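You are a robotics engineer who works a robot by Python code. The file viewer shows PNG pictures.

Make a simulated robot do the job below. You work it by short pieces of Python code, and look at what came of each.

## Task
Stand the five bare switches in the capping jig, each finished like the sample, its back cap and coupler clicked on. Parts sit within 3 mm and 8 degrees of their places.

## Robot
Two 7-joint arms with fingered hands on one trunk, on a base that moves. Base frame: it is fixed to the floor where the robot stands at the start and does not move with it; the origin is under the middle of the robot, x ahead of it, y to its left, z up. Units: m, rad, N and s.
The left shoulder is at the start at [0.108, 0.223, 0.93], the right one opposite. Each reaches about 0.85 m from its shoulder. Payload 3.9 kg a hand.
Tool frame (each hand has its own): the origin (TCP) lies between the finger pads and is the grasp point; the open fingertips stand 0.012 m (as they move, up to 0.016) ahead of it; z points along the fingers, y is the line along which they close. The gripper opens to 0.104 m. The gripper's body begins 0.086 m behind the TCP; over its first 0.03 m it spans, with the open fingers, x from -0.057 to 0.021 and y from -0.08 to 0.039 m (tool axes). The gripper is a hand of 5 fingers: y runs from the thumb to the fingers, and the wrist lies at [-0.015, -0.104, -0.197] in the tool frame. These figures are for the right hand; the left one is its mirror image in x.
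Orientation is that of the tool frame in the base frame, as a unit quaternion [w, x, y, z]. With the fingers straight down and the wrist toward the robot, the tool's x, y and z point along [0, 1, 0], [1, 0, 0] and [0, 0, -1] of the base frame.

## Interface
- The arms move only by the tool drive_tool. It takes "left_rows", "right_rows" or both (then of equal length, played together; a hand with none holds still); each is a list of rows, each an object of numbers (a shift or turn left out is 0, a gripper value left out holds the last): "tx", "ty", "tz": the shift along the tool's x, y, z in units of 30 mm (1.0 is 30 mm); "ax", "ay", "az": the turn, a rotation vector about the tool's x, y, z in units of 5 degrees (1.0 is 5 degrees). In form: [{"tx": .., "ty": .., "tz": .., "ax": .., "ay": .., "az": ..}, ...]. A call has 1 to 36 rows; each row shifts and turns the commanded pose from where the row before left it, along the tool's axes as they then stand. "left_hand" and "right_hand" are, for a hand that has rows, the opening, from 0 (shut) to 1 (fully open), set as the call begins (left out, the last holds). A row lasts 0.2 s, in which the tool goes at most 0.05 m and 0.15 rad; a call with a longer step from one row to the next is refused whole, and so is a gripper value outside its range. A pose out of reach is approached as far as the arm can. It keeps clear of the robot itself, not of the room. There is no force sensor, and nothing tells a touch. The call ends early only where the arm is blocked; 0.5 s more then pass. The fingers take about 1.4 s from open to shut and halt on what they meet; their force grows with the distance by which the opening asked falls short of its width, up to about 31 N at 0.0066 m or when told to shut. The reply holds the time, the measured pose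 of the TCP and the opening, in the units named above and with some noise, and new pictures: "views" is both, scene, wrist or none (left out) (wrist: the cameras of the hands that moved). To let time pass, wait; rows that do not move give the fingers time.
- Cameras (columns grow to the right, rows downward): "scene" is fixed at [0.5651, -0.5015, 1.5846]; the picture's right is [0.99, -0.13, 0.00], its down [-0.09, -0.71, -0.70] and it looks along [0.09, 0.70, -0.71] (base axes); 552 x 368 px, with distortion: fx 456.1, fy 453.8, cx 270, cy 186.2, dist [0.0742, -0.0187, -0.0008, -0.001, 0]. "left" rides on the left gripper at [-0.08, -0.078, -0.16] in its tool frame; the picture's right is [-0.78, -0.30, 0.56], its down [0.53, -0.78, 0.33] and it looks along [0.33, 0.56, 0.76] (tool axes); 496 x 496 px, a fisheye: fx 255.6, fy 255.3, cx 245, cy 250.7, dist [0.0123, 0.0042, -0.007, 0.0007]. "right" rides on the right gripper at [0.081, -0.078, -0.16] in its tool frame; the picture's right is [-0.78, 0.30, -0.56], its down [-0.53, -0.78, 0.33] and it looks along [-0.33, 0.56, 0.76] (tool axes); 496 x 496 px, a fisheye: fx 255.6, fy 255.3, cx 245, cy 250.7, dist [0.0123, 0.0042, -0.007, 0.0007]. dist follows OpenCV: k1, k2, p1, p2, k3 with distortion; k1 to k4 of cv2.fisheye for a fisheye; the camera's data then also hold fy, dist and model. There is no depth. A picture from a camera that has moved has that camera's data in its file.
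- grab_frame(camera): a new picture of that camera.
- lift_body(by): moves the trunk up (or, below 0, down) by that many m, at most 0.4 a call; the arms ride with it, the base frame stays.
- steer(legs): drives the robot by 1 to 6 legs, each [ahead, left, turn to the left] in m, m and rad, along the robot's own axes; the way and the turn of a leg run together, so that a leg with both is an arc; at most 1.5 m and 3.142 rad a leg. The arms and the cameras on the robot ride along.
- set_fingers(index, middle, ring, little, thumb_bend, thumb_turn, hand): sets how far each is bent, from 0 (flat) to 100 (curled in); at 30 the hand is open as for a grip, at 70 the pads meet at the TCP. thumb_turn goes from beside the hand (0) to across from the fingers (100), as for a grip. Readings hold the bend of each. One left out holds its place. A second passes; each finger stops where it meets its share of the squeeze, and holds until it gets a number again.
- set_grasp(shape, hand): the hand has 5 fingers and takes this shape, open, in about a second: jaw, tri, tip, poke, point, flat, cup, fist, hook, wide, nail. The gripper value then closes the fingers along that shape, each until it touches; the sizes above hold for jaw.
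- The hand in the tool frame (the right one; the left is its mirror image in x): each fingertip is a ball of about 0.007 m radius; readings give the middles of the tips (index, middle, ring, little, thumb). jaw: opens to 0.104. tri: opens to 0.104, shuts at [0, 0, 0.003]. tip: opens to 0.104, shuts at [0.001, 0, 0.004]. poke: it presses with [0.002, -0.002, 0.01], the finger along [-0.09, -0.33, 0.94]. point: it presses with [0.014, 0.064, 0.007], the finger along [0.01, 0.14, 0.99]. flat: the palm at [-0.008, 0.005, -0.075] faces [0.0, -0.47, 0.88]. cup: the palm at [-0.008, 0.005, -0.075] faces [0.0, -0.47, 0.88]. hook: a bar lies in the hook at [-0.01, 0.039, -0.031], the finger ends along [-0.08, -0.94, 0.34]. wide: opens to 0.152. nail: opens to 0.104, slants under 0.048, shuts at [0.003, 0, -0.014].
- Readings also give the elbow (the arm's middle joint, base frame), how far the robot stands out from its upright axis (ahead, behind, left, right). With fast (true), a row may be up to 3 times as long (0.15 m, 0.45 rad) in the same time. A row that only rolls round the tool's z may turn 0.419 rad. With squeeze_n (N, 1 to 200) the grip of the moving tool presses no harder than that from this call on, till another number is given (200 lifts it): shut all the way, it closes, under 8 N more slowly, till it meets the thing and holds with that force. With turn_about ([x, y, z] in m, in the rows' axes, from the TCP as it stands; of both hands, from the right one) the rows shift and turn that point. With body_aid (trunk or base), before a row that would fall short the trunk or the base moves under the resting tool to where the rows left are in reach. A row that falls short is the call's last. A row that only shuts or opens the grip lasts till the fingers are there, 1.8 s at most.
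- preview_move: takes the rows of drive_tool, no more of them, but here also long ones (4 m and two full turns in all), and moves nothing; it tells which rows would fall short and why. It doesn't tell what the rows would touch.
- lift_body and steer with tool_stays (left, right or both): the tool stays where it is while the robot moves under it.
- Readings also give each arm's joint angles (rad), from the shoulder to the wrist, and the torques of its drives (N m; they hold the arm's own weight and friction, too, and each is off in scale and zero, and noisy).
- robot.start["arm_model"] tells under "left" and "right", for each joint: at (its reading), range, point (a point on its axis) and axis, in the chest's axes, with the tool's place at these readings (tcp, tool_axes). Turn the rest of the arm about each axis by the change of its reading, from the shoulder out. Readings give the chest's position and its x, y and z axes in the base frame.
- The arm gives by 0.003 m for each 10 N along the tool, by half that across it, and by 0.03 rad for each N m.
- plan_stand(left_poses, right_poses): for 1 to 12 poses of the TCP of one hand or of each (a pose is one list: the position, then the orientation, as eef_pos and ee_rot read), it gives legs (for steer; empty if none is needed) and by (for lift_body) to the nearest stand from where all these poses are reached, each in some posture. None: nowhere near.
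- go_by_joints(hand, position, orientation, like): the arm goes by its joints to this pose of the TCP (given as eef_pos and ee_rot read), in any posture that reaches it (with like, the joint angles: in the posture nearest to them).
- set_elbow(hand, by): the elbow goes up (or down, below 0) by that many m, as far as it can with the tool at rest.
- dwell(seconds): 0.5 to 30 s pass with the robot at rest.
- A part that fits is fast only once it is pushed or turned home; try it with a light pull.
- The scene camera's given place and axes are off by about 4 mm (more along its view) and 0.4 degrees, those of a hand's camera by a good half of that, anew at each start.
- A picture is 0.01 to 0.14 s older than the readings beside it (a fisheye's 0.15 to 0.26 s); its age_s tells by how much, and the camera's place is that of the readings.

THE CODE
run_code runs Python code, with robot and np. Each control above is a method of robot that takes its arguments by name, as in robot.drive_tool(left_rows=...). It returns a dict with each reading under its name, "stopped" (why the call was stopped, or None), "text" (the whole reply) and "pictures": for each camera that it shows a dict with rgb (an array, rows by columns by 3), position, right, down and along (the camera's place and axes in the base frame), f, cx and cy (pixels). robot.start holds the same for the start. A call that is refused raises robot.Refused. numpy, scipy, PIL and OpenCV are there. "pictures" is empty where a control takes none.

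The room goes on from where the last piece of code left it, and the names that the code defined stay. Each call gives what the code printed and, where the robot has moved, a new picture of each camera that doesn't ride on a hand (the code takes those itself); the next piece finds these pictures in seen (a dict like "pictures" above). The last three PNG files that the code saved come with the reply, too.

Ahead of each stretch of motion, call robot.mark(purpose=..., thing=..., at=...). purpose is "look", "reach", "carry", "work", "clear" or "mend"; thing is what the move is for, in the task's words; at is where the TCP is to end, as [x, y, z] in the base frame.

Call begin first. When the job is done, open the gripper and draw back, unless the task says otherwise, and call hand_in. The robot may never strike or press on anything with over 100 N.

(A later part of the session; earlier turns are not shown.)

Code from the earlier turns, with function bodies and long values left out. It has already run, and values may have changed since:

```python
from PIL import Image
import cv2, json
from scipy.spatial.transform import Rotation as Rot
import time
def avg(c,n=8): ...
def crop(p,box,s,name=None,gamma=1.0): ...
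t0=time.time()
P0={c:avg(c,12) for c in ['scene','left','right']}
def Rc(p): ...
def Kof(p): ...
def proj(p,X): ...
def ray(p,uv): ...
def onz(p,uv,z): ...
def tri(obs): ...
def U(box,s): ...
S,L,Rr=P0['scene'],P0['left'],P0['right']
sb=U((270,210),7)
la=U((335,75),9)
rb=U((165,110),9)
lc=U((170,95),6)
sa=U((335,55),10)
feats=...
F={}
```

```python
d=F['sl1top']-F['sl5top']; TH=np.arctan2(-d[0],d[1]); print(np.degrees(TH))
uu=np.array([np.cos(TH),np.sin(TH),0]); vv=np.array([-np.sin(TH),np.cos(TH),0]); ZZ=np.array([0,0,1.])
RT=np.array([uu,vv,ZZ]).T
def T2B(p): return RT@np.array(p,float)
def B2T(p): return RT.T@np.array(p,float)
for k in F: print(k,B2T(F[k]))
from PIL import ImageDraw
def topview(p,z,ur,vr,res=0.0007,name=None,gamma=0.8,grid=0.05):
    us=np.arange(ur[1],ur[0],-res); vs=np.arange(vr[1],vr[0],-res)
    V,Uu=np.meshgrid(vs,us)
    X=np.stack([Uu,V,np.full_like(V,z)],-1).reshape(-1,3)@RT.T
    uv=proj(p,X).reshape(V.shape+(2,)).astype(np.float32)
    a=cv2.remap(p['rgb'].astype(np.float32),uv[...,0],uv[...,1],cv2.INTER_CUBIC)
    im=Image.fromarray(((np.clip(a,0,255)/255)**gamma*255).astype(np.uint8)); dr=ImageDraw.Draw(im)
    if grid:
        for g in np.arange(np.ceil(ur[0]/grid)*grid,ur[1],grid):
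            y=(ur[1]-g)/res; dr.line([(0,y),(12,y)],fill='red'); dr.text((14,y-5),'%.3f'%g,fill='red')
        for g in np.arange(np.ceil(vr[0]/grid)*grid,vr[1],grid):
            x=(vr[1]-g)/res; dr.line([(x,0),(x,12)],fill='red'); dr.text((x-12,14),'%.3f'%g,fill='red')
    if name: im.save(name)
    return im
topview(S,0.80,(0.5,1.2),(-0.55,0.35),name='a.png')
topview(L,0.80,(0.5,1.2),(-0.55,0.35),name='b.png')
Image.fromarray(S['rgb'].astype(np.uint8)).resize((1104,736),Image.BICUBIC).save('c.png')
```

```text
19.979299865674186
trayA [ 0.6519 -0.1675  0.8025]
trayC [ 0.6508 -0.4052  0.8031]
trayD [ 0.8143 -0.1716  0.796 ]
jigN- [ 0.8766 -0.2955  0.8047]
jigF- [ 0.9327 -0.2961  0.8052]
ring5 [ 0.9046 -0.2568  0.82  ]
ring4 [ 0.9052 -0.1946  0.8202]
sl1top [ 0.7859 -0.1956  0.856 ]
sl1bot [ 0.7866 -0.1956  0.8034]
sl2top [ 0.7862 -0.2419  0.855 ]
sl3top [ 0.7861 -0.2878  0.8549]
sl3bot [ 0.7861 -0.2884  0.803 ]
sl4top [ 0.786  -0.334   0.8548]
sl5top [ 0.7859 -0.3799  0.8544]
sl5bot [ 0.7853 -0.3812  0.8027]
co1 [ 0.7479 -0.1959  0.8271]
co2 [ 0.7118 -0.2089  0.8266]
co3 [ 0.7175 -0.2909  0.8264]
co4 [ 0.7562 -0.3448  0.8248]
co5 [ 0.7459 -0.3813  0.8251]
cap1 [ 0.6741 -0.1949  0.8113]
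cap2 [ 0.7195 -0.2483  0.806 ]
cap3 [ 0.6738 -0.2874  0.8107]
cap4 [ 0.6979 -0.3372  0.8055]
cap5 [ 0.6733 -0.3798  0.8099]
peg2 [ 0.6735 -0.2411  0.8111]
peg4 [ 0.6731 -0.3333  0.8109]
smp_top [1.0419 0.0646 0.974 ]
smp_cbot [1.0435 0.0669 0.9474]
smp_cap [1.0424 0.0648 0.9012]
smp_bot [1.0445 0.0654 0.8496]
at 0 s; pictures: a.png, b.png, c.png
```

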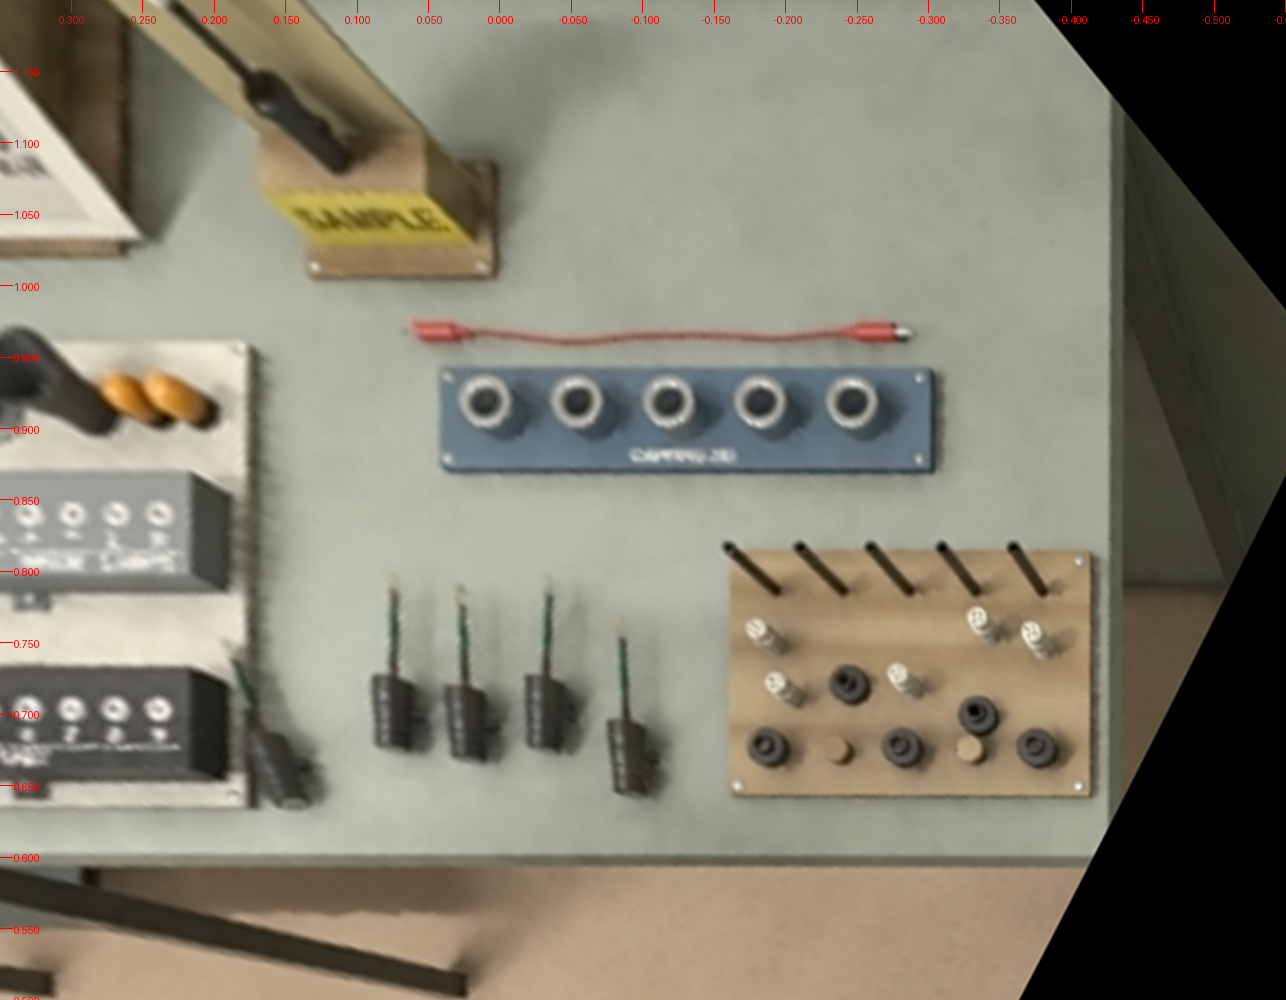

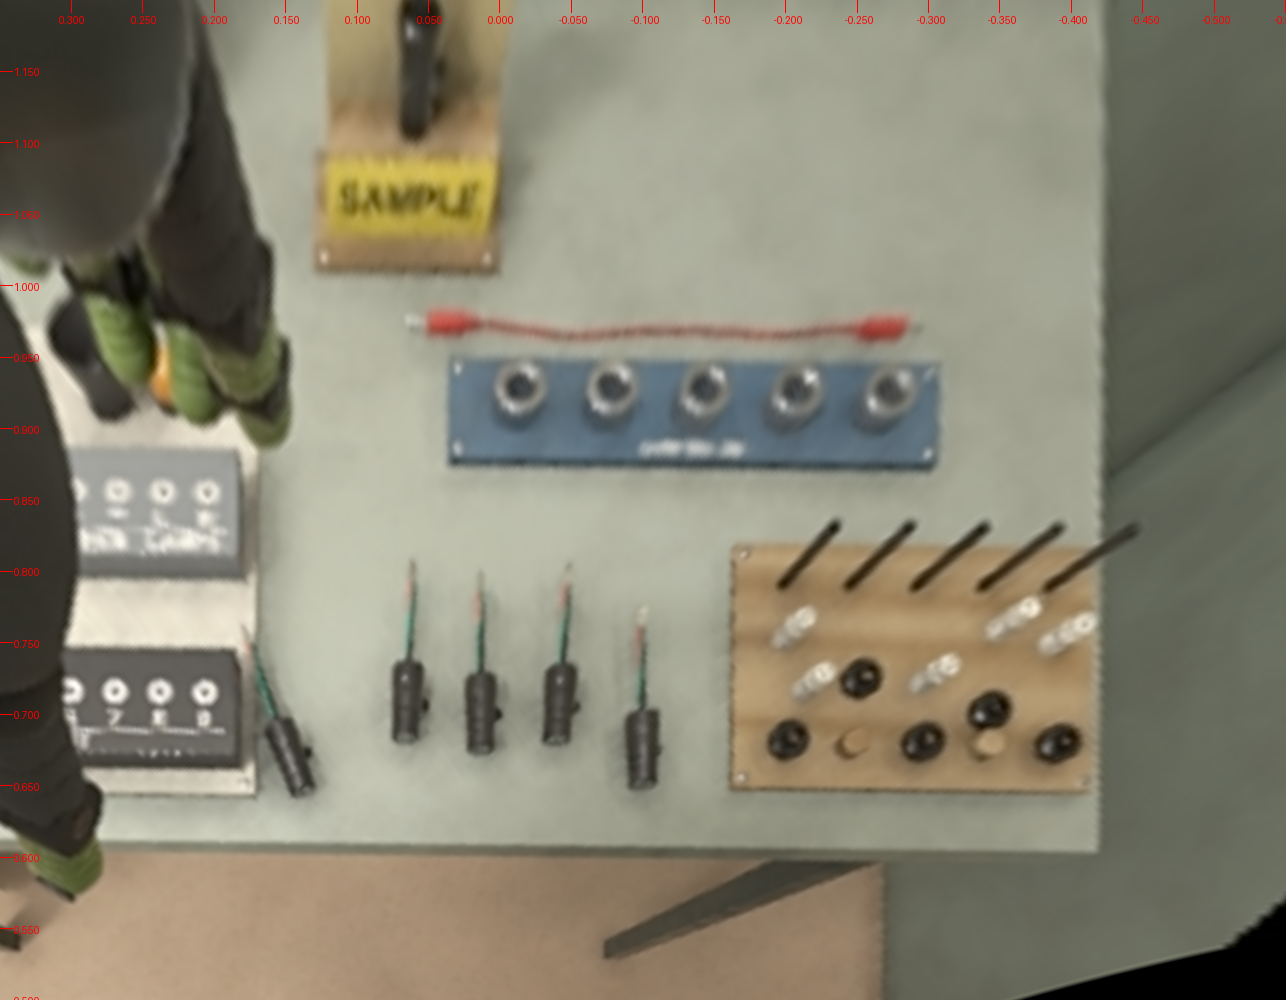

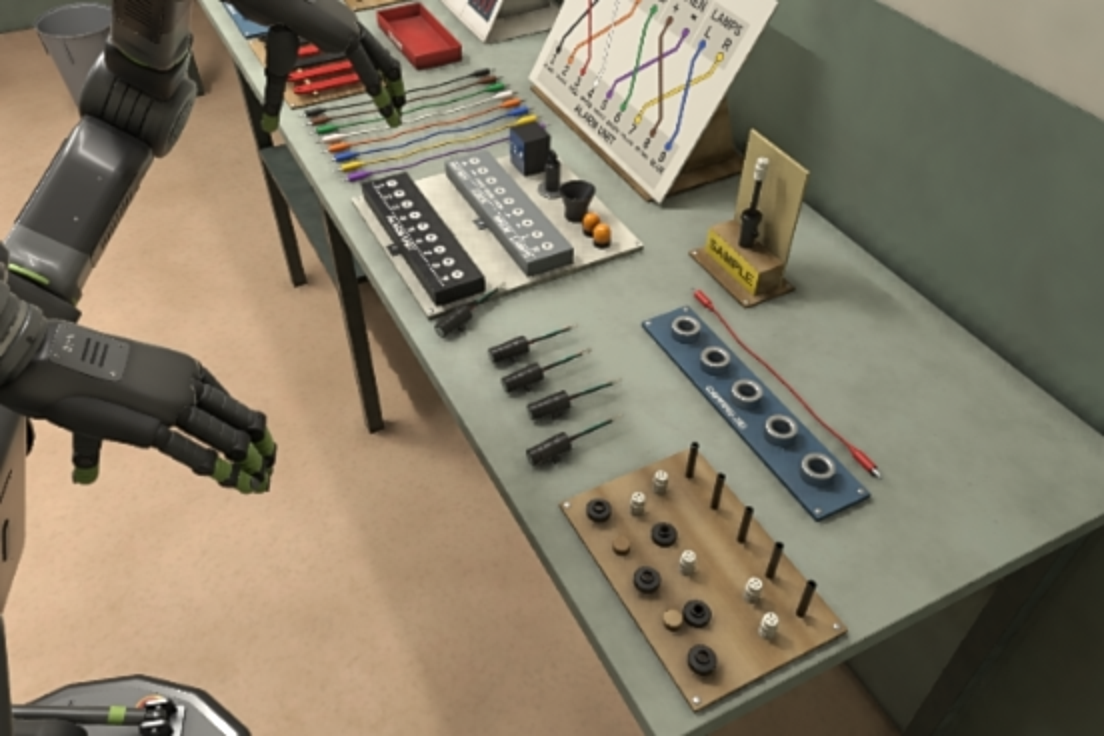

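```python
h=lambda u,v: np.array([(u+.5)/2-.5,(v+.5)/2-.5])
for n,p,q in [('wall',Rr,(490,560)),('wall',Rr,(488,800)),('leg R',Rr,(325,558)),('legR L',L,(857,484)),('leg L',L,(565,803)),('leg L s',S,(375,430)),('leg2',S,(297,283)),('stool leg',Rr,(385,772)),('stool leg',Rr,(275,808)),('wall',L,(900,320)),('wall',L,(990,370))]:
    print(n,B2T(onz(p,h(*q),0)))
for q in [(10,780),(50,712),(110,692),(180,705),(235,745),(268,800)]:
    print('base',onz(Rr,h(*q),0.25),onz(Rr,h(*q),0.15))
for q in [(990,662),(930,680),(880,745),(862,830),(880,890)]:
    print('base',onz(L,h(*q),0.25),onz(L,h(*q),0.15))
r=robot.grab_frame(camera='right'); print(r.keys()); print(r['text'])
ps=[robot.grab_frame(camera='right') for i in range(8)]
for r in ps: print(r['pictures']['right']['position'],r['pictures']['right']['along'],r.get('right_eef_pos'),r.get('right_ee_rot'))
print([m for m in dir(robot) if not m.startswith('_')])
```

```text
wall [ 0.7464 -0.8869  0.    ]
wall [ 0.0385 -0.8919  0.    ]
leg R [ 0.6526 -0.3846  0.    ]
legR L [ 0.6551 -0.3694  0.    ]
leg L [0.6714 0.7332 0.    ]
leg L s [ 0.6594  0.7295 -0.    ]
leg2 [0.6588 1.3205 0.    ]
stool leg [ 0.1263 -0.5837  0.    ]
stool leg [ 0.0267 -0.3104  0.    ]
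wall [ 0.7883 -0.8817  0.    ]
wall [ 0.4877 -0.883   0.    ]
base [-0.0329  0.2356  0.25  ] [-0.0656  0.2565  0.15  ]
base [0.1219 0.2171 0.25  ] [0.105  0.2361 0.15  ]
base [0.2145 0.1358 0.25  ] [0.207  0.1465 0.15  ]
base [0.2599 0.0139 0.25  ] [0.2571 0.0122 0.15  ]
base [ 0.2417 -0.1057  0.25  ] [ 0.237  -0.1196  0.15  ]
base [ 0.1721 -0.2012  0.25  ] [ 0.1603 -0.2248  0.15  ]
base [ 0.2337 -0.0918  0.25  ] [ 0.2177 -0.1254  0.15  ]
base [0.2768 0.0298 0.25  ] [0.265  0.0081 0.15  ]
base [0.2239 0.1665 0.25  ] [0.2069 0.158  0.15  ]
base [0.0916 0.257  0.25  ] [0.0617 0.2574 0.15  ]
base [-0.0437  0.2644  0.25  ] [-0.0868  0.2655  0.15  ]
dict_keys(['stopped', 'text', 'taken', 'pictures'])
taken
[0.2876 0.0304 1.231 ] [ 0.5549 -0.3352 -0.7614] None None
[0.2876 0.0304 1.231 ] [ 0.5549 -0.3352 -0.7614] None None
[0.2876 0.0304 1.231 ] [ 0.5549 -0.3352 -0.7614] None None
[0.2876 0.0304 1.231 ] [ 0.5549 -0.3352 -0.7614] None None
[0.2876 0.0304 1.231 ] [ 0.5549 -0.3352 -0.7614] None None
[0.2876 0.0304 1.231 ] [ 0.5549 -0.3352 -0.7614] None None
[0.2876 0.0304 1.231 ] [ 0.5549 -0.3352 -0.7614] None None
[0.2876 0.0304 1.231 ] [ 0.5549 -0.3352 -0.7614] None None
['Refused', 'start']
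at 0 s; pictures: none, as the robot has not moved
```

```python
AM=robot.start['arm_model']
def rodr(a,t):
    K=np.array([[0,-a[2],a[1]],[a[2],0,-a[0]],[-a[1],a[0],0]]); return np.eye(3)+np.sin(t)*K+(1-np.cos(t))*K@K
class Arm:
    def __init__(s,h):
        m=AM[h]; s.q0=np.array(m['at']); s.rg=np.array(m['range']); s.P=np.array(m['point']); A=np.array(m['axis']); s.A=A/np.linalg.norm(A,axis=1)[:,None]
        s.t=np.array(m['tcp']); R=np.array(m['tool_axes']).T; u,_,vt=np.linalg.svd(R); s.R=u@vt
    def fk(s,q,full=False):
        R=np.eye(3);t=np.zeros(3);Ps=[];As=[]
        for i in range(7):
            Ps.append(R@s.P[i]+t);As.append(R@s.A[i])
            Ri=rodr(s.A[i],q[i]-s.q0[i]); ti=s.P[i]-Ri@s.P[i]
            t=R@ti+t;R=R@Ri
        p=R@s.t+t
        return (p,R@s.R,np.array(Ps),np.array(As)) if full else (p,R@s.R)
    def ik(s,p,R,q,it=60,center=0.0):
        q=np.array(q,float); mid=s.rg.mean(1); half=(s.rg[:,1]-s.rg[:,0])/2
        for k in range(it):
            pp,RR,Ps,As=s.fk(q,True)
            e=np.r_[p-pp,0.25*Rot.from_matrix(R@RR.T).as_rotvec()]
            J=np.vstack([np.cross(As,pp-Ps).T,0.25*As.T])
            Jp=J.T@np.linalg.inv(J@J.T+1e-4*np.eye(6))
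            dq=Jp@e
            if center and k<it-8:
                n=np.linalg.svd(J)[2][-1]; g=-((q-mid)/half)**5/half
                dq+=center*n*(n@g)
            m=np.abs(dq).max()
            if m>0.4:dq*=0.4/m
            q=np.clip(q+dq,s.rg[:,0],s.rg[:,1])
            if m<1e-5:break
        pp,RR=s.fk(q)
        err=np.linalg.norm(p-pp)+0.25*np.linalg.norm(Rot.from_matrix(R@RR.T).as_rotvec())
        return q,err
    def margin(s,q): return np.minimum(q-s.rg[:,0],s.rg[:,1]-q).min()
AR=Arm('right');AL=Arm('left')
print(AR.fk(np.zeros(7),True))
def Rtilt(phi,beta,hand='right'):
    # table frame; z leans from straight down toward heading phi by beta, index side up
    f=np.array([np.cos(np.radians(phi)),np.sin(np.radians(phi)),0]); b=np.radians(beta)
    z=-ZZ*np.cos(b)+f*np.sin(b); x=f*np.cos(b)+ZZ*np.sin(b)
    if hand=='left': x=-x
    return np.array([x,np.cross(z,x),z]).T
def chest(st):
    u,v,hd,H,pit,dx=st
    Rb=Rot.from_euler('z',hd,degrees=True).as_matrix()
    return np.array([u,v,0])+Rb@np.array([dx,0,H]), Rb@Rot.from_euler('y',pit,degrees=True).as_matrix()
rng=np.random.default_rng(0)
def best(arm,st,p,R,seeds):
    c,C=chest(st); out=[]
    for q in seeds:
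        q,e=arm.ik(C.T@(np.array(p)-c),C.T@R,q,40,0.5)
        if e<1e-3: out.append((arm.margin(q),q))
    return max(out,key=lambda t:t[0]) if out else (-1,None)
seeds=[AR.q0,np.array([1.0,0.6,-0.5,1.3,0,0,0]),np.array([1.2,1.0,-1,1.5,1,-1,0]),np.array([1.2,1.0,-1,1.5,-1,1,0])]
t0=time.time()
for st in [(0.30,0.15,-20,0.94,20,0.07),(0.30,0.15,-20,1.15,5,0.03),(0.33,0.25,-35,1.15,5,0.03),(0.33,0.05,0,1.15,5,0.03),(0.33,0.3,-45,1.25,0,0.0),(0.33,0.15,-20,1.25,0,0.0)]:
    print(st)
    for nm,p,R in [('sw1',(0.67,0.147,0.812),Rtilt(20,-40)),('sw2',(0.71,0.07,0.812),Rtilt(0,-40)),('sw5',(0.68,-0.094,0.812),Rtilt(0,-40)),('r1',(0.905,-0.007,0.842),Rtilt(20,50)),('r5',(0.905,-0.257,0.842),Rtilt(10,50)),('cap5',(0.673,-0.38,0.81),Rtilt(20,25)),('cap1',(0.673,-0.19,0.81),Rtilt(20,25))]:
        m,q=best(AR,st,p,R,seeds); print('  ',nm,round(m,2),None if q is None else q.round(2))
print(time.time()-t0)
```

```text
(array([ 0.0047, -0.2083, -0.8505]), array([[-0.0004,  0.8002, -0.5998],
       [ 1.    ,  0.001 ,  0.0006],
       [ 0.0011, -0.5998, -0.8002]]), array([[ 0.0377, -0.1547, -0.0001],
       [ 0.0377, -0.2242, -0.0001],
       [ 0.038 , -0.224 , -0.0984],
       [ 0.0586, -0.2238, -0.3277],
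       [ 0.0388, -0.2237, -0.4244],
       [ 0.0394, -0.2235, -0.63  ],
       [ 0.0395, -0.2235, -0.6851]]), array([[ 0.0004, -1.    , -0.0011],
       [-1.    , -0.0003, -0.0025],
       [ 0.0025,  0.001 , -1.    ],
       [ 0.0004, -1.    , -0.001 ],
       [ 0.0025,  0.001 , -1.    ],
       [ 0.0003, -1.    , -0.0011],
       [ 0.0025,  0.0011, -1.    ]]))
(0.3, 0.15, -20, 0.94, 20, 0.07)
   sw1 -1 None
   sw2 -1 None
   sw5 0.01 [ 2.52 -0.02 -2.21  1.51 -0.91  2.   -1.03]
   r1 0.53 [ 2.29  0.15 -1.86  1.82 -2.29  1.48 -0.17]
   r5 0.39 [ 2.1   0.72 -1.72  1.83 -2.47  1.35 -0.53]
   cap5 0.3 [ 1.36  1.41 -0.76  2.22  0.97 -1.48  1.75]
   cap1 -1 None
(0.3, 0.15, -20, 1.15, 5, 0.03)
   sw1 -1 None
   sw2 -1 None
   sw5 0.11 [ 1.66 -0.06 -2.22  1.18 -1.33  1.89 -1.  ]
   r1 0.39 [ 0.69 -0.01 -0.92  1.51 -0.4  -1.33  2.14]
   r5 0.67 [ 0.66  0.27 -0.54  1.49 -0.22 -1.11  1.94]
   cap5 0.55 [ 0.21  0.28  0.23  1.96  0.11 -1.39  0.87]
   cap1 0.27 [ 0.08  0.14 -0.27  2.25 -0.32 -1.58  1.23]
(0.33, 0.25, -35, 1.15, 5, 0.03)
   sw1 -1 None
   sw2 -1 None
   sw5 0.1 [ 1.61 -0.15 -2.18  1.04 -1.57  1.91 -1.27]
   r1 0.4 [ 0.78 -0.   -1.02  1.45 -0.22 -1.15  2.06]
   r5 0.59 [ 0.88  0.19 -0.71  1.15 -0.01 -0.85  1.84]
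   cap5 0.96 [ 0.81  0.87 -0.83  1.55  0.58 -0.97  1.39]
   cap1 0.48 [ 0.28  0.23 -0.31  2.03 -0.04 -1.46  1.11]
(0.33, 0.05, 0, 1.15, 5, 0.03)
   sw1 -1 None
   sw2 0.02 [ 1.54 -0.26 -2.09  0.95 -1.08  1.99 -0.63]
   sw5 0.23 [ 1.71  0.2  -2.22  1.58 -1.13  1.77 -0.56]
   r1 0.38 [ 0.4  -0.02 -0.69  1.78 -0.72 -1.52  2.09]
   r5 0.54 [ 0.25  0.37 -0.26  1.97 -0.4  -1.37  2.01]
   cap5 0.1 [-0.33  0.19  0.54  2.41  0.09 -1.4   1.08]
   cap1 -1 None
(0.33, 0.3, -45, 1.25, 0, 0.0)
   sw1 -1 None
   sw2 -1 None
   sw5 -1 None
   r1 0.17 [ 0.78 -0.23 -1.11  0.74 -0.27 -0.59  2.18]
   r5 -1 None
   cap5 0.56 [ 1.13  0.38 -1.61  0.59 -1.95  0.38 -2.08]
   cap1 0.83 [ 0.61  0.42 -0.95  1.44  0.18 -0.97  1.52]
(0.33, 0.15, -20, 1.25, 0, 0.0)
   sw1 -1 None
   sw2 -1 None
   sw5 0.13 [ 1.27 -0.08 -2.13  0.91 -1.62  1.87 -1.08]
   r1 0.37 [ 0.48 -0.03 -0.89  1.27 -0.57 -1.06  2.28]
   r5 0.59 [ 0.48  0.19 -0.47  1.22 -0.39 -0.81  2.03]
   cap5 0.8 [ 0.25  0.99 -0.7   1.72  0.21 -0.92  1.86]
   cap1 0.51 [-0.13  0.2  -0.29  2.   -0.34 -1.23  1.4 ]
3.6630196571350098
at 0 s; pictures: none, as the robot has not moved
```

```python
# analytic redundancy scan via elbow circle would be faster; use a swivel-sampled closed form for this SRS-like arm
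def seeds_for(arm):
    s=[]
    sg=1 if arm is AR else -1
    for q1,q3 in [(0.6,-0.5),(1.7,-1.9),(2.4,-1.2)]:
        for w in [(-1.2,1.6,-1),(1.5,-1.5,1.5),(-1,-1.5,0),(1,1.5,0)]:
            s.append(np.array([q1,0.4,q3,1.4,*w]))
    return s
print(AL.fk(np.zeros(7),True)[3].round(2))
SE=seeds_for(AR)
t0=time.time()
for g in [15,25]:
  for H,pit,dx in [(1.05,12,0.05),(1.22,2,0.02)]:
    for u0,v0,hd in [(0.36,0.3,-20),(0.36,0.15,-20),(0.36,0.2,0),(0.36,0.35,0),(0.36,0.05,0),(0.36,0.1,20),(0.36,0.3,20)]:
        st=(u0,v0,hd,H,pit,dx); o=[]
        for p,R in [((0.67,0.147,0.812),Rtilt(20,-g)),((0.71,0.07,0.812),Rtilt(0,-g)),((0.68,-0.094,0.812),Rtilt(0,-g)),((0.905,-0.007,0.845),Rtilt(10,90-g)),((0.905,-0.257,0.845),Rtilt(0,90-g))]:
            m,q=best(AR,st,p,R,SE); o.append(round(m,2))
        print(g,st,o)
print(time.time()-t0)
```

```text
[[ 0. -1. -0.]
 [ 1.  0.  0.]
 [-0. -0.  1.]
 [ 0. -1. -0.]
 [-0. -0.  1.]
 [ 0. -1. -0.]
 [-0. -0.  1.]]
15 (0.36, 0.3, -20, 1.05, 12, 0.05) [np.float64(0.3), np.float64(0.33), np.float64(0.26), np.float64(0.48), np.float64(0.72)]
15 (0.36, 0.15, -20, 1.05, 12, 0.05) [-1, np.float64(0.13), np.float64(0.34), np.float64(0.38), np.float64(0.56)]
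15 (0.36, 0.2, 0, 1.05, 12, 0.05) [np.float64(0.34), np.float64(0.34), np.float64(0.14), np.float64(0.26), np.float64(0.36)]
15 (0.36, 0.35, 0, 1.05, 12, 0.05) [np.float64(0.09), np.float64(0.21), np.float64(0.14), np.float64(0.24), np.float64(0.68)]
15 (0.36, 0.05, 0, 1.05, 12, 0.05) [-1, np.float64(0.23), np.float64(0.34), np.float64(0.33), np.float64(0.27)]
15 (0.36, 0.1, 20, 1.05, 12, 0.05) [np.float64(0.36), np.float64(0.36), -1, np.float64(0.16), np.float64(0.09)]
15 (0.36, 0.3, 20, 1.05, 12, 0.05) [-1, np.float64(0.01), -1, np.float64(0.04), np.float64(0.49)]
15 (0.36, 0.3, -20, 1.22, 2, 0.02) [np.float64(0.3), np.float64(0.34), np.float64(0.37), np.float64(0.58), np.float64(0.62)]
15 (0.36, 0.15, -20, 1.22, 2, 0.02) [-1, np.float64(0.14), np.float64(0.36), np.float64(0.44), np.float64(0.59)]
15 (0.36, 0.2, 0, 1.22, 2, 0.02) [np.float64(0.32), np.float64(0.37), np.float64(0.32), np.float64(0.72), np.float64(0.62)]
15 (0.36, 0.35, 0, 1.22, 2, 0.02) [np.float64(0.3), np.float64(0.34), np.float64(0.33), np.float64(0.65), np.float64(0.77)]
15 (0.36, 0.05, 0, 1.22, 2, 0.02) [-1, np.float64(0.21), np.float64(0.38), np.float64(0.42), np.float64(0.66)]
15 (0.36, 0.1, 20, 1.22, 2, 0.02) [np.float64(0.36), np.float64(0.41), np.float64(0.33), np.float64(0.64), np.float64(0.64)]
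15 (0.36, 0.3, 20, 1.22, 2, 0.02) [np.float64(0.28), np.float64(0.3), np.float64(0.32), np.float64(0.6), np.float64(0.6)]
25 (0.36, 0.3, -20, 1.05, 12, 0.05) [np.float64(0.26), np.float64(0.27), np.float64(0.24), np.float64(0.47), np.float64(0.75)]
25 (0.36, 0.15, -20, 1.05, 12, 0.05) [-1, np.float64(0.1), np.float64(0.31), np.float64(0.37), np.float64(0.54)]
25 (0.36, 0.2, 0, 1.05, 12, 0.05) [np.float64(0.3), np.float64(0.3), np.float64(0.19), np.float64(0.23), np.float64(0.33)]
25 (0.36, 0.35, 0, 1.05, 12, 0.05) [np.float64(0.21), np.float64(0.21), np.float64(0.14), np.float64(0.21), np.float64(0.66)]
25 (0.36, 0.05, 0, 1.05, 12, 0.05) [-1, np.float64(0.2), np.float64(0.32), np.float64(0.27), np.float64(0.24)]
25 (0.36, 0.1, 20, 1.05, 12, 0.05) [np.float64(0.32), np.float64(0.32), np.float64(0.07), np.float64(0.12), np.float64(0.05)]
25 (0.36, 0.3, 20, 1.05, 12, 0.05) [np.float64(0.02), np.float64(0.04), np.float64(0.09), -1, np.float64(0.46)]
25 (0.36, 0.3, -20, 1.22, 2, 0.02) [np.float64(0.25), np.float64(0.28), np.float64(0.33), np.float64(0.53), np.float64(0.67)]
25 (0.36, 0.15, -20, 1.22, 2, 0.02) [-1, np.float64(0.09), np.float64(0.3), np.float64(0.39), np.float64(0.54)]
25 (0.36, 0.2, 0, 1.22, 2, 0.02) [np.float64(0.28), np.float64(0.33), np.float64(0.31), np.float64(0.57), np.float64(0.64)]
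25 (0.36, 0.35, 0, 1.22, 2, 0.02) [np.float64(0.3), np.float64(0.32), np.float64(0.29), np.float64(0.62), np.float64(0.8)]
25 (0.36, 0.05, 0, 1.22, 2, 0.02) [-1, np.float64(0.19), np.float64(0.35), np.float64(0.37), np.float64(0.58)]
25 (0.36, 0.1, 20, 1.22, 2, 0.02) [np.float64(0.32), np.float64(0.38), np.float64(0.33), np.float64(0.6), np.float64(0.55)]
25 (0.36, 0.3, 20, 1.22, 2, 0.02) [np.float64(0.33), np.float64(0.29), np.float64(0.34), np.float64(0.51), np.float64(0.66)]
25.80595374107361
at 0 s; pictures: none, as the robot has not moved
```

```python
def allsol(arm,st,p,R,seeds):
    c,C=chest(st); out={}
    for q in seeds:
        q,e=arm.ik(C.T@(np.array(p)-c),C.T@R,q,50,0.5)
        if e<1e-3:
            k=int(np.sign(q[5]))
            if k not in out or arm.margin(q)>out[k][0]: out[k]=(round(float(arm.margin(q)),2),q.round(2),(c+C@arm.fk(q,True)[2][3]).round(2))
    return out
for st in [(0.36,0.2,0,1.22,2,0.02),(0.36,0.1,10,1.22,2,0.02)]:
    print(st)
    for nm,p,R in [('sw1',(0.67,0.147,0.812),Rtilt(20,-25)),('sw2',(0.71,0.07,0.812),Rtilt(0,-25)),('sw5',(0.68,-0.094,0.812),Rtilt(0,-25)),('mid',(0.78,-0.03,0.9),Rtilt(10,20)),('r1',(0.905,-0.007,0.845),Rtilt(10,65)),('r5',(0.905,-0.257,0.845),Rtilt(-30,65)),('cap r1',(0.905,-0.007,0.86),Rtilt(135,5)),('cap r5',(0.905,-0.257,0.86),Rtilt(135,5)),('cap5',(0.673,-0.38,0.81),Rtilt(120,5))]:
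        print('  ',nm,allsol(AR,st,p,R,SE))
for st in [(0.36,-0.05,0,1.22,2,0.02),(0.36,-0.05,0,1.12,8,0.04)]:
    print(st)
    for nm,p,R in [('cap r1',(0.905,-0.007,0.86),Rtilt(135,5)),('cap r5',(0.905,-0.257,0.86),Rtilt(135,5)),('co r5',(0.905,-0.257,0.95),Rtilt(135,5)),('cap5',(0.673,-0.38,0.81),Rtilt(120,5)),('cap1',(0.673,-0.19,0.81),Rtilt(120,5))]:
        print('  ',nm,allsol(AR,st,p,R,SE))
```

```text
(0.36, 0.2, 0, 1.22, 2, 0.02)
   sw1 {1: (0.28, array([ 1.46, -0.07, -2.16,  1.62, -1.5 ,  1.73, -0.33]), array([0.74, 0.02, 1.16])), -1: (0.19, array([ 1.45, -0.07, -2.15,  1.62,  1.63, -1.74,  2.82]), array([0.74, 0.01, 1.16]))}
   sw2 {1: (0.33, array([ 1.49,  0.19, -2.16,  1.6 , -1.43,  1.68, -0.31]), array([ 0.74, -0.07,  1.17])), -1: (0.17, array([ 1.49,  0.19, -2.16,  1.6 ,  1.7 , -1.68,  2.83]), array([ 0.74, -0.07,  1.17]))}
   sw5 {1: (0.3, array([ 1.48,  0.7 , -2.18,  1.9 , -1.74,  1.71, -0.43]), array([ 0.67, -0.22,  1.17])), -1: (0.24, array([ 1.42,  0.73, -2.1 ,  1.89,  1.36, -1.76,  2.7 ]), array([ 0.67, -0.23,  1.16]))}
   mid {1: (0.27, array([ 1.71,  0.62, -2.24,  2.25, -2.22,  1.71,  0.13]), array([ 0.69, -0.2 ,  1.24])), -1: (0.17, array([ 0.05, -0.15, -0.23,  2.25, -0.83, -1.84,  1.3 ]), array([0.44, 0.03, 0.9 ]))}
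   r1 {1: (0.62, array([ 0.08,  0.26, -0.55,  1.78,  2.24,  1.17, -0.56]), array([ 0.45, -0.1 ,  0.9 ])), -1: (0.51, array([ 0.02,  0.15, -0.42,  1.78, -0.96, -1.07,  2.5 ]), array([ 0.43, -0.06,  0.89]))}
   r5 {1: (0.53, array([ 0.21,  0.13,  0.01,  1.5 ,  2.09,  1.26, -0.51]), array([ 0.49, -0.07,  0.9 ])), -1: (0.41, array([ 0.21,  0.05,  0.1 ,  1.5 , -1.12, -1.18,  2.59]), array([ 0.5 , -0.04,  0.9 ]))}
   cap r1 {-1: (0.93, array([ 1.08,  0.91, -1.33,  1.58,  1.46, -0.77, -0.2 ]), array([ 0.61, -0.27,  1.11]))}
   cap r5 {-1: (0.92, array([ 0.93,  1.06, -1.  ,  1.01,  1.94, -1.09, -1.08]), array([ 0.56, -0.3 ,  1.12])), 1: (0.96, array([ 1.  ,  1.08, -1.14,  1.01, -1.12,  1.05,  2.04]), array([ 0.56, -0.3 ,  1.13]))}
   cap5 {-1: (0.72, array([-0.4 ,  0.9 ,  0.61,  1.34,  1.6 , -1.29, -1.16]), array([ 0.35, -0.29,  1.04])), 1: (0.92, array([ 0.66,  1.64, -1.5 ,  1.35, -0.22,  0.68,  1.41]), array([ 0.42, -0.35,  1.22]))}
(0.36, 0.1, 10, 1.22, 2, 0.02)
   sw1 {1: (0.24, array([ 1.41, -0.16, -2.09,  1.43, -1.41,  1.77, -0.27]), array([0.75, 0.01, 1.15])), -1: (0.13, array([ 1.41, -0.16, -2.1 ,  1.43,  1.73, -1.76,  2.87]), array([0.75, 0.01, 1.15]))}
   sw2 {1: (0.33, array([ 1.45,  0.13, -2.11,  1.52, -1.32,  1.68, -0.17]), array([ 0.78, -0.08,  1.16])), -1: (0.04, array([ 1.48,  0.12, -2.15,  1.52,  1.85, -1.64,  2.96]), array([ 0.78, -0.08,  1.17]))}
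   sw5 {1: (0.34, array([ 1.45,  0.63, -2.16,  1.95, -1.6 ,  1.67, -0.16]), array([ 0.75, -0.24,  1.16])), -1: (0.03, array([ 1.41,  0.65, -2.1 ,  1.95,  1.52, -1.71,  2.98]), array([ 0.75, -0.25,  1.16]))}
   mid {1: (0.26, array([ 1.79,  0.38, -2.3 ,  2.23, -1.95,  1.67,  0.45]), array([ 0.78, -0.16,  1.26])), -1: (0.09, array([ 0.  , -0.25, -0.34,  2.23, -1.06, -1.91,  1.45]), array([ 0.45, -0.02,  0.9 ]))}
   r1 {1: (0.5, array([ 0.02,  0.1 , -0.51,  1.77,  2.05,  1.29, -0.54]), array([ 0.47, -0.13,  0.89])), -1: (0.43, array([-0.02,  0.03, -0.44,  1.77, -1.14, -1.22,  2.57]), array([ 0.46, -0.11,  0.89]))}
   r5 {1: (0.43, array([ 0.09,  0.03,  0.04,  1.64,  1.97,  1.41, -0.48]), array([ 0.5 , -0.11,  0.89])), -1: (0.35, array([ 0.1 , -0.  ,  0.07,  1.64, -1.2 , -1.38,  2.65]), array([ 0.5 , -0.1 ,  0.89]))}
   cap r1 {1: (0.25, array([ 1.44,  0.97, -1.87,  1.77, -1.93,  0.52, -2.75]), array([ 0.7 , -0.33,  1.18])), -1: (0.74, array([ 1.07,  0.98, -1.39,  1.77,  1.16, -0.73,  0.25]), array([ 0.67, -0.34,  1.12]))}
   cap r5 {-1: (0.96, array([ 0.23,  1.12, -0.23,  1.47,  1.61, -1.05, -0.71]), array([ 0.55, -0.39,  1.08])), 1: (0.73, array([ 1.19,  1.38, -1.6 ,  1.47, -1.01,  0.67,  2.27]), array([ 0.59, -0.41,  1.18]))}
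   cap5 {-1: (0.57, array([-0.59,  0.51,  0.94,  1.76,  1.37, -1.4 , -0.99]), array([ 0.34, -0.31,  0.99])), 1: (0.71, array([ 0.11,  1.86, -1.37,  1.76,  0.76,  0.49,  0.6 ]), array([ 0.51, -0.43,  1.29]))}
(0.36, -0.05, 0, 1.22, 2, 0.02)
   cap r1 {1: (0.5, array([ 1.46,  0.31, -1.89,  1.46, -1.99,  0.59, -2.5 ]), array([ 0.73, -0.36,  1.17])), -1: (0.75, array([ 1.19,  0.34, -1.5 ,  1.46,  1.01, -0.83,  0.45]), array([ 0.71, -0.37,  1.09]))}
   cap r5 {-1: (0.93, array([ 1.08,  0.91, -1.33,  1.58,  1.46, -0.77, -0.2 ]), array([ 0.61, -0.52,  1.11]))}
   co r5 {-1: (0.83, array([ 0.92,  0.85, -0.83,  1.69,  1.34, -1.17, -0.15]), array([ 0.6 , -0.51,  1.09])), 1: (0.02, array([ 2.08,  0.75, -2.54,  1.69, -0.76,  0.34,  2.64]), array([ 0.65, -0.49,  1.32]))}
   cap5 {1: (0.36, array([ 0.38,  1.6 , -1.22,  2.15, -2.49,  0.22, -2.54]), array([ 0.43, -0.6 ,  1.21])), -1: (0.36, array([ 0.75,  1.6 , -1.58,  2.15,  0.68, -0.23,  0.57]), array([ 0.43, -0.6 ,  1.21]))}
   cap1 {1: (0.01, array([ 0.23,  1.  , -1.  ,  2.35, -2.85,  0.98, -2.36]), array([ 0.47, -0.54,  1.03])), -1: (0.16, array([ 0.13,  0.96, -0.87,  2.35,  0.32, -1.  ,  0.7 ]), array([ 0.45, -0.53,  1.02]))}
(0.36, -0.05, 0, 1.12, 8, 0.04)
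   cap r1 {1: (0.53, array([ 1.72,  0.39, -1.77,  1.66, -1.9 ,  0.78, -2.47]), array([ 0.75, -0.38,  1.11])), -1: (0.81, array([ 1.5 ,  0.4 , -1.48,  1.66,  1.13, -0.99,  0.57]), array([ 0.74, -0.38,  1.05]))}
   cap r5 {-1: (0.73, array([ 1.34,  1.01, -1.27,  1.78,  1.5 , -0.95, -0.06]), array([ 0.62, -0.54,  1.05]))}
   co r5 {-1: (0.72, array([ 1.53,  1.02, -1.24,  1.79,  1.61, -1.12, -0.01]), array([ 0.62, -0.54,  1.09]))}
   cap5 {1: (0.12, array([ 0.28,  1.97, -0.93,  2.39, -2.32,  0.13, -2.49]), array([ 0.43, -0.58,  1.23])), -1: (0.12, array([ 1.95, -0.05,  2.21,  2.39, -1.17, -1.61, -2.88]), array([ 0.76, -0.27,  1.18]))}
   cap1 {}
at 0 s; pictures: none, as the robot has not moved
```

```python
from scipy.spatial.transform import Slerp
def follow(arm,st,wps,q,n=8):
    c,C=chest(st); ms=[];qs=[]
    q,e=arm.ik(C.T@(np.array(wps[0][0])-c),C.T@wps[0][1],q,60,0.5)
    if e>1e-3: return -1,[q]
    ms.append(arm.margin(q));qs.append(q)
    for (p0,R0),(p1,R1) in zip(wps[:-1],wps[1:]):
        sl=Slerp([0,1],Rot.from_matrix([R0,R1]))
        for t in np.linspace(0,1,n+1)[1:]:
            p=np.array(p0)*(1-t)+np.array(p1)*t
            q,e=arm.ik(C.T@(p-c),C.T@sl(t).as_matrix(),q,16,0.3)
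            ms.append(arm.margin(q) if e<1e-3 else -1);qs.append(q)
    return min(ms),qs
qs0=np.array([1.49,0.19,-2.16,1.6,-1.43,1.68,-0.31])
SW0=[(0.67,0.147,20),(0.71,0.07,0),(0.70,0.018,0),(0.71,-0.037,0),(0.68,-0.094,0)]
RV=[-0.007,-0.069,-0.132,-0.1945,-0.257]
t0=time.time()
for H,pit,dx in [(1.12,8,0.04),(1.22,2,0.02)]:
  for u0,v0,hd in [(0.36,0.2,0),(0.30,0.2,0),(0.25,0.2,0),(0.30,0.25,-10),(0.30,0.15,5),(0.3,0.3,-15)]:
    st=(u0,v0,hd,H,pit,dx);o=[]
    for (a,b,y),rv in zip(SW0,RV):
        m,qs=follow(AR,st,[((a,b,0.812),Rtilt(y,-25)),((a,b,0.86),Rtilt(y,-25)),((0.905,rv,0.89),Rtilt(0,65)),((0.905,rv,0.845),Rtilt(0,65))],qs0,6)
        o.append((round(float(AR.margin(qs[0])),2),round(float(m),2)))
    print(st,o,qs[-1].round(2))
print(time.time()-t0)
```

```text
(0.36, 0.2, 0, 1.12, 8, 0.04) [(0.31, 0.05), (0.33, 0.06), (0.33, -1.0), (0.29, -1.0), (0.23, -1.0)] [ 1.95  1.12 -2.57  2.05 -2.86  1.41  0.51]
(0.3, 0.2, 0, 1.12, 8, 0.04) [(0.27, 0.15), (0.27, 0.12), (0.28, -1.0), (0.26, -1.0), (0.24, -1.0)] [ 1.94  0.96 -2.57  1.84 -2.86  1.29  0.54]
(0.25, 0.2, 0, 1.12, 8, 0.04) [(0.24, 0.22), (0.22, 0.12), (0.25, -1.0), (0.24, -1.0), (0.23, -1.0)] [ 1.87  0.88 -2.51  1.65 -2.86  1.19  0.49]
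(0.3, 0.25, -10, 1.12, 8, 0.04) [(0.26, 0.19), (0.25, 0.04), (0.27, -1.0), (0.26, -1.0), (0.26, -1.0)] [ 1.9   0.74 -2.57  1.63 -2.86  1.1   0.55]
(0.3, 0.15, 5, 1.12, 8, 0.04) [(0.25, 0.12), (0.27, 0.12), (0.29, 0.03), (0.27, -1.0), (0.25, -1.0)] [ 1.94  1.   -2.57  1.94 -2.86  1.44  0.56]
(0.3, 0.3, -15, 1.12, 8, 0.04) [(0.27, 0.09), (0.25, -1.0), (0.27, -1.0), (0.26, -1.0), (0.26, -1.0)] [ 1.85  0.69 -2.53  1.45 -2.86  0.94  0.52]
(0.36, 0.2, 0, 1.22, 2, 0.02) [(0.28, 0.07), (0.33, 0.04), (0.34, -1.0), (0.32, -1.0), (0.3, -1.0)] [ 1.55  0.82 -2.57  1.71 -2.86  1.37  0.84]
(0.3, 0.2, 0, 1.22, 2, 0.02) [(0.26, 0.15), (0.28, 0.03), (0.31, -1.0), (0.31, -1.0), (0.3, -1.0)] [ 1.54  0.72 -2.57  1.5  -2.86  1.22  0.8 ]
(0.25, 0.2, 0, 1.22, 2, 0.02) [(0.23, 0.14), (0.24, 0.05), (0.27, -1.0), (0.29, -1.0), (0.3, -1.0)] [ 1.51  0.63 -2.57  1.29 -2.86  1.09  0.76]
(0.3, 0.25, -10, 1.22, 2, 0.02) [(0.24, 0.06), (0.26, -1.0), (0.29, -1.0), (0.3, -1.0), (0.31, -1.0)] [ 1.51  0.54 -2.57  1.27 -2.86  1.02  0.78]
(0.3, 0.15, 5, 1.22, 2, 0.02) [(0.24, 0.15), (0.28, 0.13), (0.31, 0.0), (0.31, -1.0), (0.31, -1.0)] [ 1.54  0.76 -2.57  1.61 -2.86  1.36  0.82]
(0.3, 0.3, -15, 1.22, 2, 0.02) [(0.26, 0.0), (0.26, -1.0), (0.29, -1.0), (0.3, -1.0), (0.32, -1.0)] [ 1.47  0.46 -2.57  1.06 -2.86  0.84  0.79]
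6.802987813949585
at 0 s; pictures: none, as the robot has not moved
```

```python
qsB=np.array([1.49,0.19,-2.16,1.6,1.7,-1.68,2.8])
t0=time.time()
for st in [(0.30,0.2,0,1.2,3,0.02),(0.30,0.12,8,1.2,3,0.02)]:
  for nm,q0 in [('A',qs0),('B',qsB)]:
    for phi in [-30,0,20,40,60]:
        o=[]
        for (a,b,y),rv in zip(SW0,RV):
            m,qs=follow(AR,st,[((a,b,0.812),Rtilt(y,-25)),((a,b,0.86),Rtilt(y,-25)),((0.905,rv,0.89),Rtilt(phi,65)),((0.905,rv,0.845),Rtilt(phi,65))],q0,6)
            o.append((round(float(AR.margin(qs[0])),2),round(float(m),2)))
        print(st,nm,phi,o,qs[-1].round(2))
print(time.time()-t0)
```

```text
(0.3, 0.2, 0, 1.2, 3, 0.02) A -30 [(0.26, 0.17), (0.28, 0.2), (0.3, 0.22), (0.3, 0.27), (0.29, 0.25)] [ 1.41  0.62 -2.22  1.31 -2.61  1.58  0.58]
(0.3, 0.2, 0, 1.2, 3, 0.02) A 0 [(0.26, 0.17), (0.28, 0.05), (0.3, -1.0), (0.3, -1.0), (0.29, -1.0)] [ 1.62  0.76 -2.57  1.56 -2.86  1.23  0.76]
(0.3, 0.2, 0, 1.2, 3, 0.02) A 20 [(0.26, -1.0), (0.28, -1.0), (0.3, -1.0), (0.3, -1.0), (0.29, -1.0)] [ 0.87  1.16 -1.51  1.66 -2.86  0.87  0.21]
(0.3, 0.2, 0, 1.2, 3, 0.02) A 40 [(0.26, -1.0), (0.28, -1.0), (0.3, -1.0), (0.3, -1.0), (0.29, -1.0)] [ 0.19  0.91 -0.3   1.34 -2.15  0.11 -1.89]
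(0.3, 0.2, 0, 1.2, 3, 0.02) A 60 [(0.26, -1.0), (0.28, -1.0), (0.3, -1.0), (0.3, 0.15), (0.29, 0.25)] [ 1.16  1.09 -1.92  0.99 -2.29 -0.6  -1.13]
(0.3, 0.2, 0, 1.2, 3, 0.02) B -30 [(0.24, -1.0), (0.27, -1.0), (0.29, -1.0), (0.27, -1.0), (0.25, -1.0)] [ 0.42  0.15 -0.05  1.3  -1.02 -1.28  2.65]
(0.3, 0.2, 0, 1.2, 3, 0.02) B 0 [(0.24, -1.0), (0.27, -1.0), (0.29, -1.0), (0.27, -1.0), (0.25, -1.0)] [ 0.18  0.42 -0.05  1.55 -0.58 -0.84  2.39]
(0.3, 0.2, 0, 1.2, 3, 0.02) B 20 [(0.24, 0.0), (0.27, 0.01), (0.29, 0.0), (0.27, -1.0), (0.25, -1.0)] [ 0.11  0.62 -0.05  1.53 -0.16 -0.49  2.14]
(0.3, 0.2, 0, 1.2, 3, 0.02) B 40 [(0.24, 0.09), (0.27, 0.05), (0.29, 0.03), (0.27, 0.06), (0.25, 0.15)] [ 0.23  0.98 -0.43  1.34  0.32 -0.06  2.01]
(0.3, 0.2, 0, 1.2, 3, 0.02) B 60 [(0.24, 0.24), (0.27, 0.26), (0.29, 0.28), (0.27, 0.25), (0.25, 0.23)] [ 1.02  1.11 -1.68  0.99  0.66  0.56  2.1 ]
(0.3, 0.12, 8, 1.2, 3, 0.02) A -30 [(0.22, 0.11), (0.27, 0.15), (0.31, 0.16), (0.31, 0.19), (0.3, 0.23)] [ 1.44  0.65 -2.27  1.45 -2.49  1.73  0.73]
(0.3, 0.12, 8, 1.2, 3, 0.02) A 0 [(0.22, 0.14), (0.27, 0.13), (0.31, 0.05), (0.31, -1.0), (0.3, -1.0)] [ 1.6   0.81 -2.57  1.73 -2.86  1.45  0.79]
(0.3, 0.12, 8, 1.2, 3, 0.02) A 20 [(0.22, -1.0), (0.27, -1.0), (0.31, -1.0), (0.31, -1.0), (0.3, -1.0)] [ 1.64  0.99 -2.57  1.82 -2.86  1.24  0.75]
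(0.3, 0.12, 8, 1.2, 3, 0.02) A 40 [(0.22, -1.0), (0.27, -1.0), (0.31, -1.0), (0.31, -1.0), (0.3, -1.0)] [-0.1   0.59  0.21  1.62 -2.5   0.35 -1.88]
(0.3, 0.12, 8, 1.2, 3, 0.02) A 60 [(0.22, -1.0), (0.27, -1.0), (0.31, -1.0), (0.31, -1.0), (0.3, -1.0)] [ 0.51  1.29 -1.11  1.36 -2.17 -0.35 -1.48]
(0.3, 0.12, 8, 1.2, 3, 0.02) B -30 [(0.22, -1.0), (0.24, -1.0), (0.22, -1.0), (0.28, -1.0), (0.25, -1.0)] [ 0.32  0.06  0.05  1.45 -1.14 -1.37  2.63]
(0.3, 0.12, 8, 1.2, 3, 0.02) B 0 [(0.22, -1.0), (0.24, -1.0), (0.22, -1.0), (0.28, -1.0), (0.25, -1.0)] [ 0.05  0.31  0.04  1.73 -0.7  -0.97  2.41]
(0.3, 0.12, 8, 1.2, 3, 0.02) B 20 [(0.22, -1.0), (0.24, -1.0), (0.22, -1.0), (0.28, -1.0), (0.25, -1.0)] [-0.08  0.51  0.1   1.74 -0.33 -0.63  2.21]
(0.3, 0.12, 8, 1.2, 3, 0.02) B 40 [(0.22, 0.0), (0.24, 0.0), (0.22, -1.0), (0.28, -1.0), (0.25, -1.0)] [-0.13  0.82 -0.01  1.62  0.11 -0.25  2.05]
(0.3, 0.12, 8, 1.2, 3, 0.02) B 60 [(0.22, 0.11), (0.24, 0.05), (0.22, 0.06), (0.28, 0.0), (0.25, 0.0)] [ 0.13  1.17 -0.54  1.36  0.26  0.24  2.18]
12.241102457046509
at 0 s; pictures: none, as the robot has not moved
```

```python
tgt=T2B([0.33,0.18,0])[:2]; th=TH
c,s=np.cos(-th/2),np.sin(-th/2)
al=np.array([[c,-s],[s,c]])@tgt*(th/2)/np.sin(th/2)
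robot.mark(purpose='reach',thing='bare switches',at=[0.62,0.35,1.3])
r=robot.lift_body(by=0.26); print(r['stopped'],r['chest position'],r['chest axes'],r['stands out'])
r=robot.steer(legs=[[float(al[0]),float(al[1]),float(th)]]); print(r['text']); last=r
```

```text
None [-0.0243, 0.001, 1.2199] [[0.9999, 0.0, -0.0142], [0.0, 1.0, -0.0011], [0.0142, 0.0011, 0.9999]] [0.552, 0.345, 0.521, 0.405]
t: 6.8
left_eef_pos: [0.569, 0.7602, 1.3761]
left_ee_rot: [0.001, 0.569, 0.823, -0.001]
left_gripper_width: 0.1035
left_shape: jaw
left_bend: [30.0, 30.0, 30.0, 30.0, 30.0, 97.0]
left_fingertips: [[-0.0066, 0.058, 0.0023], [0.0113, 0.0584, 0.0037], [0.0278, 0.0607, -0.0005], [0.0428, 0.0566, -0.0195], [-0.0001, -0.0591, 0.0014]]
left_joint angles: [1.953, 0.78, -0.86, 1.351, 1.239, -2.011, 0.426]
left_joint torques: [19.1, -1.99, 5.21, 0.35, -0.05, 0.87, 0.05]
left_elbow: [0.3037, 0.778, 1.3234]
right_eef_pos: [0.6023, 0.3642, 1.33]
right_ee_rot: [0.0, 0.569, 0.822, -0.002]
right_gripper_width: 0.1035
right_shape: jaw
right_bend: [30.0, 30.0, 30.0, 30.0, 30.0, 97.0]
right_fingertips: [[0.0058, 0.0576, 0.0032], [-0.0117, 0.0585, 0.0044], [-0.0287, 0.059, 0.0007], [-0.0431, 0.0569, -0.0184], [-0.0004, -0.0586, 0.0023]]
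right_joint angles: [2.147, 0.408, -1.157, 1.792, -1.56, 1.96, -1.77]
right_joint torques: [13.93, 0.01, 5.66, -2.27, -0.58, -0.08, 0.02]
right_elbow: [0.614, 0.0625, 1.3928]
trunk travel left (down, up): [-0.335, 0.057]
robot x, y, heading: [0.242, 0.2803, 0.365]
stands out: [0.552, 0.345, 0.521, 0.404]
chest position: [0.2192, 0.2737, 1.2204]
chest axes: [[0.9352, 0.3538, -0.0143], [-0.3539, 0.9353, -0.0014], [0.0129, 0.0064, 0.9999]]
at 7 s; pictures: scene
```

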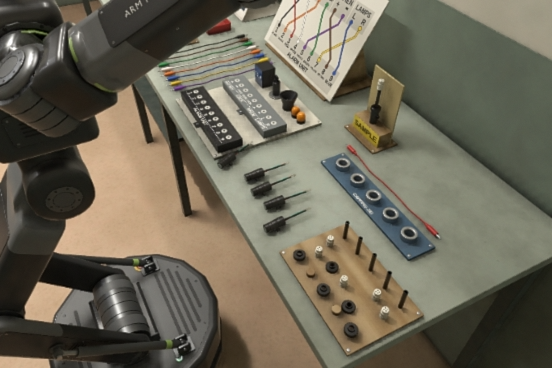

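```python
robot.mark(purpose='reach',thing='bare switch',at=T2B([0.68,-0.094,0.812]).tolist())
r=robot.set_grasp(shape='tri',hand='right'); last=r
for k in ['right_gripper_width','right_bend','right_fingertips','right_eef_pos','right_ee_rot']: print(k,r[k])
P1={c:avg(c,4) for c in ['left','right']}
crop(P1['left'],(0,0,496,496),2,'a.png');crop(P1['right'],(0,0,496,496),2,'b.png')
```

```text
right_gripper_width 0.102
right_bend [31.0, 30.0, 93.0, 92.0, 30.0, 97.0]
right_fingertips [[0.0095, 0.0571, 0.0032], [-0.009, 0.0588, 0.004], [-0.0248, -0.0065, -0.0517], [-0.0369, -0.0103, -0.0561], [-0.0004, -0.0586, 0.0023]]
right_eef_pos [0.6024, 0.364, 1.3301]
right_ee_rot [0.0, 0.57, 0.822, -0.002]
at 8 s; pictures: scene, a.png, b.png
```

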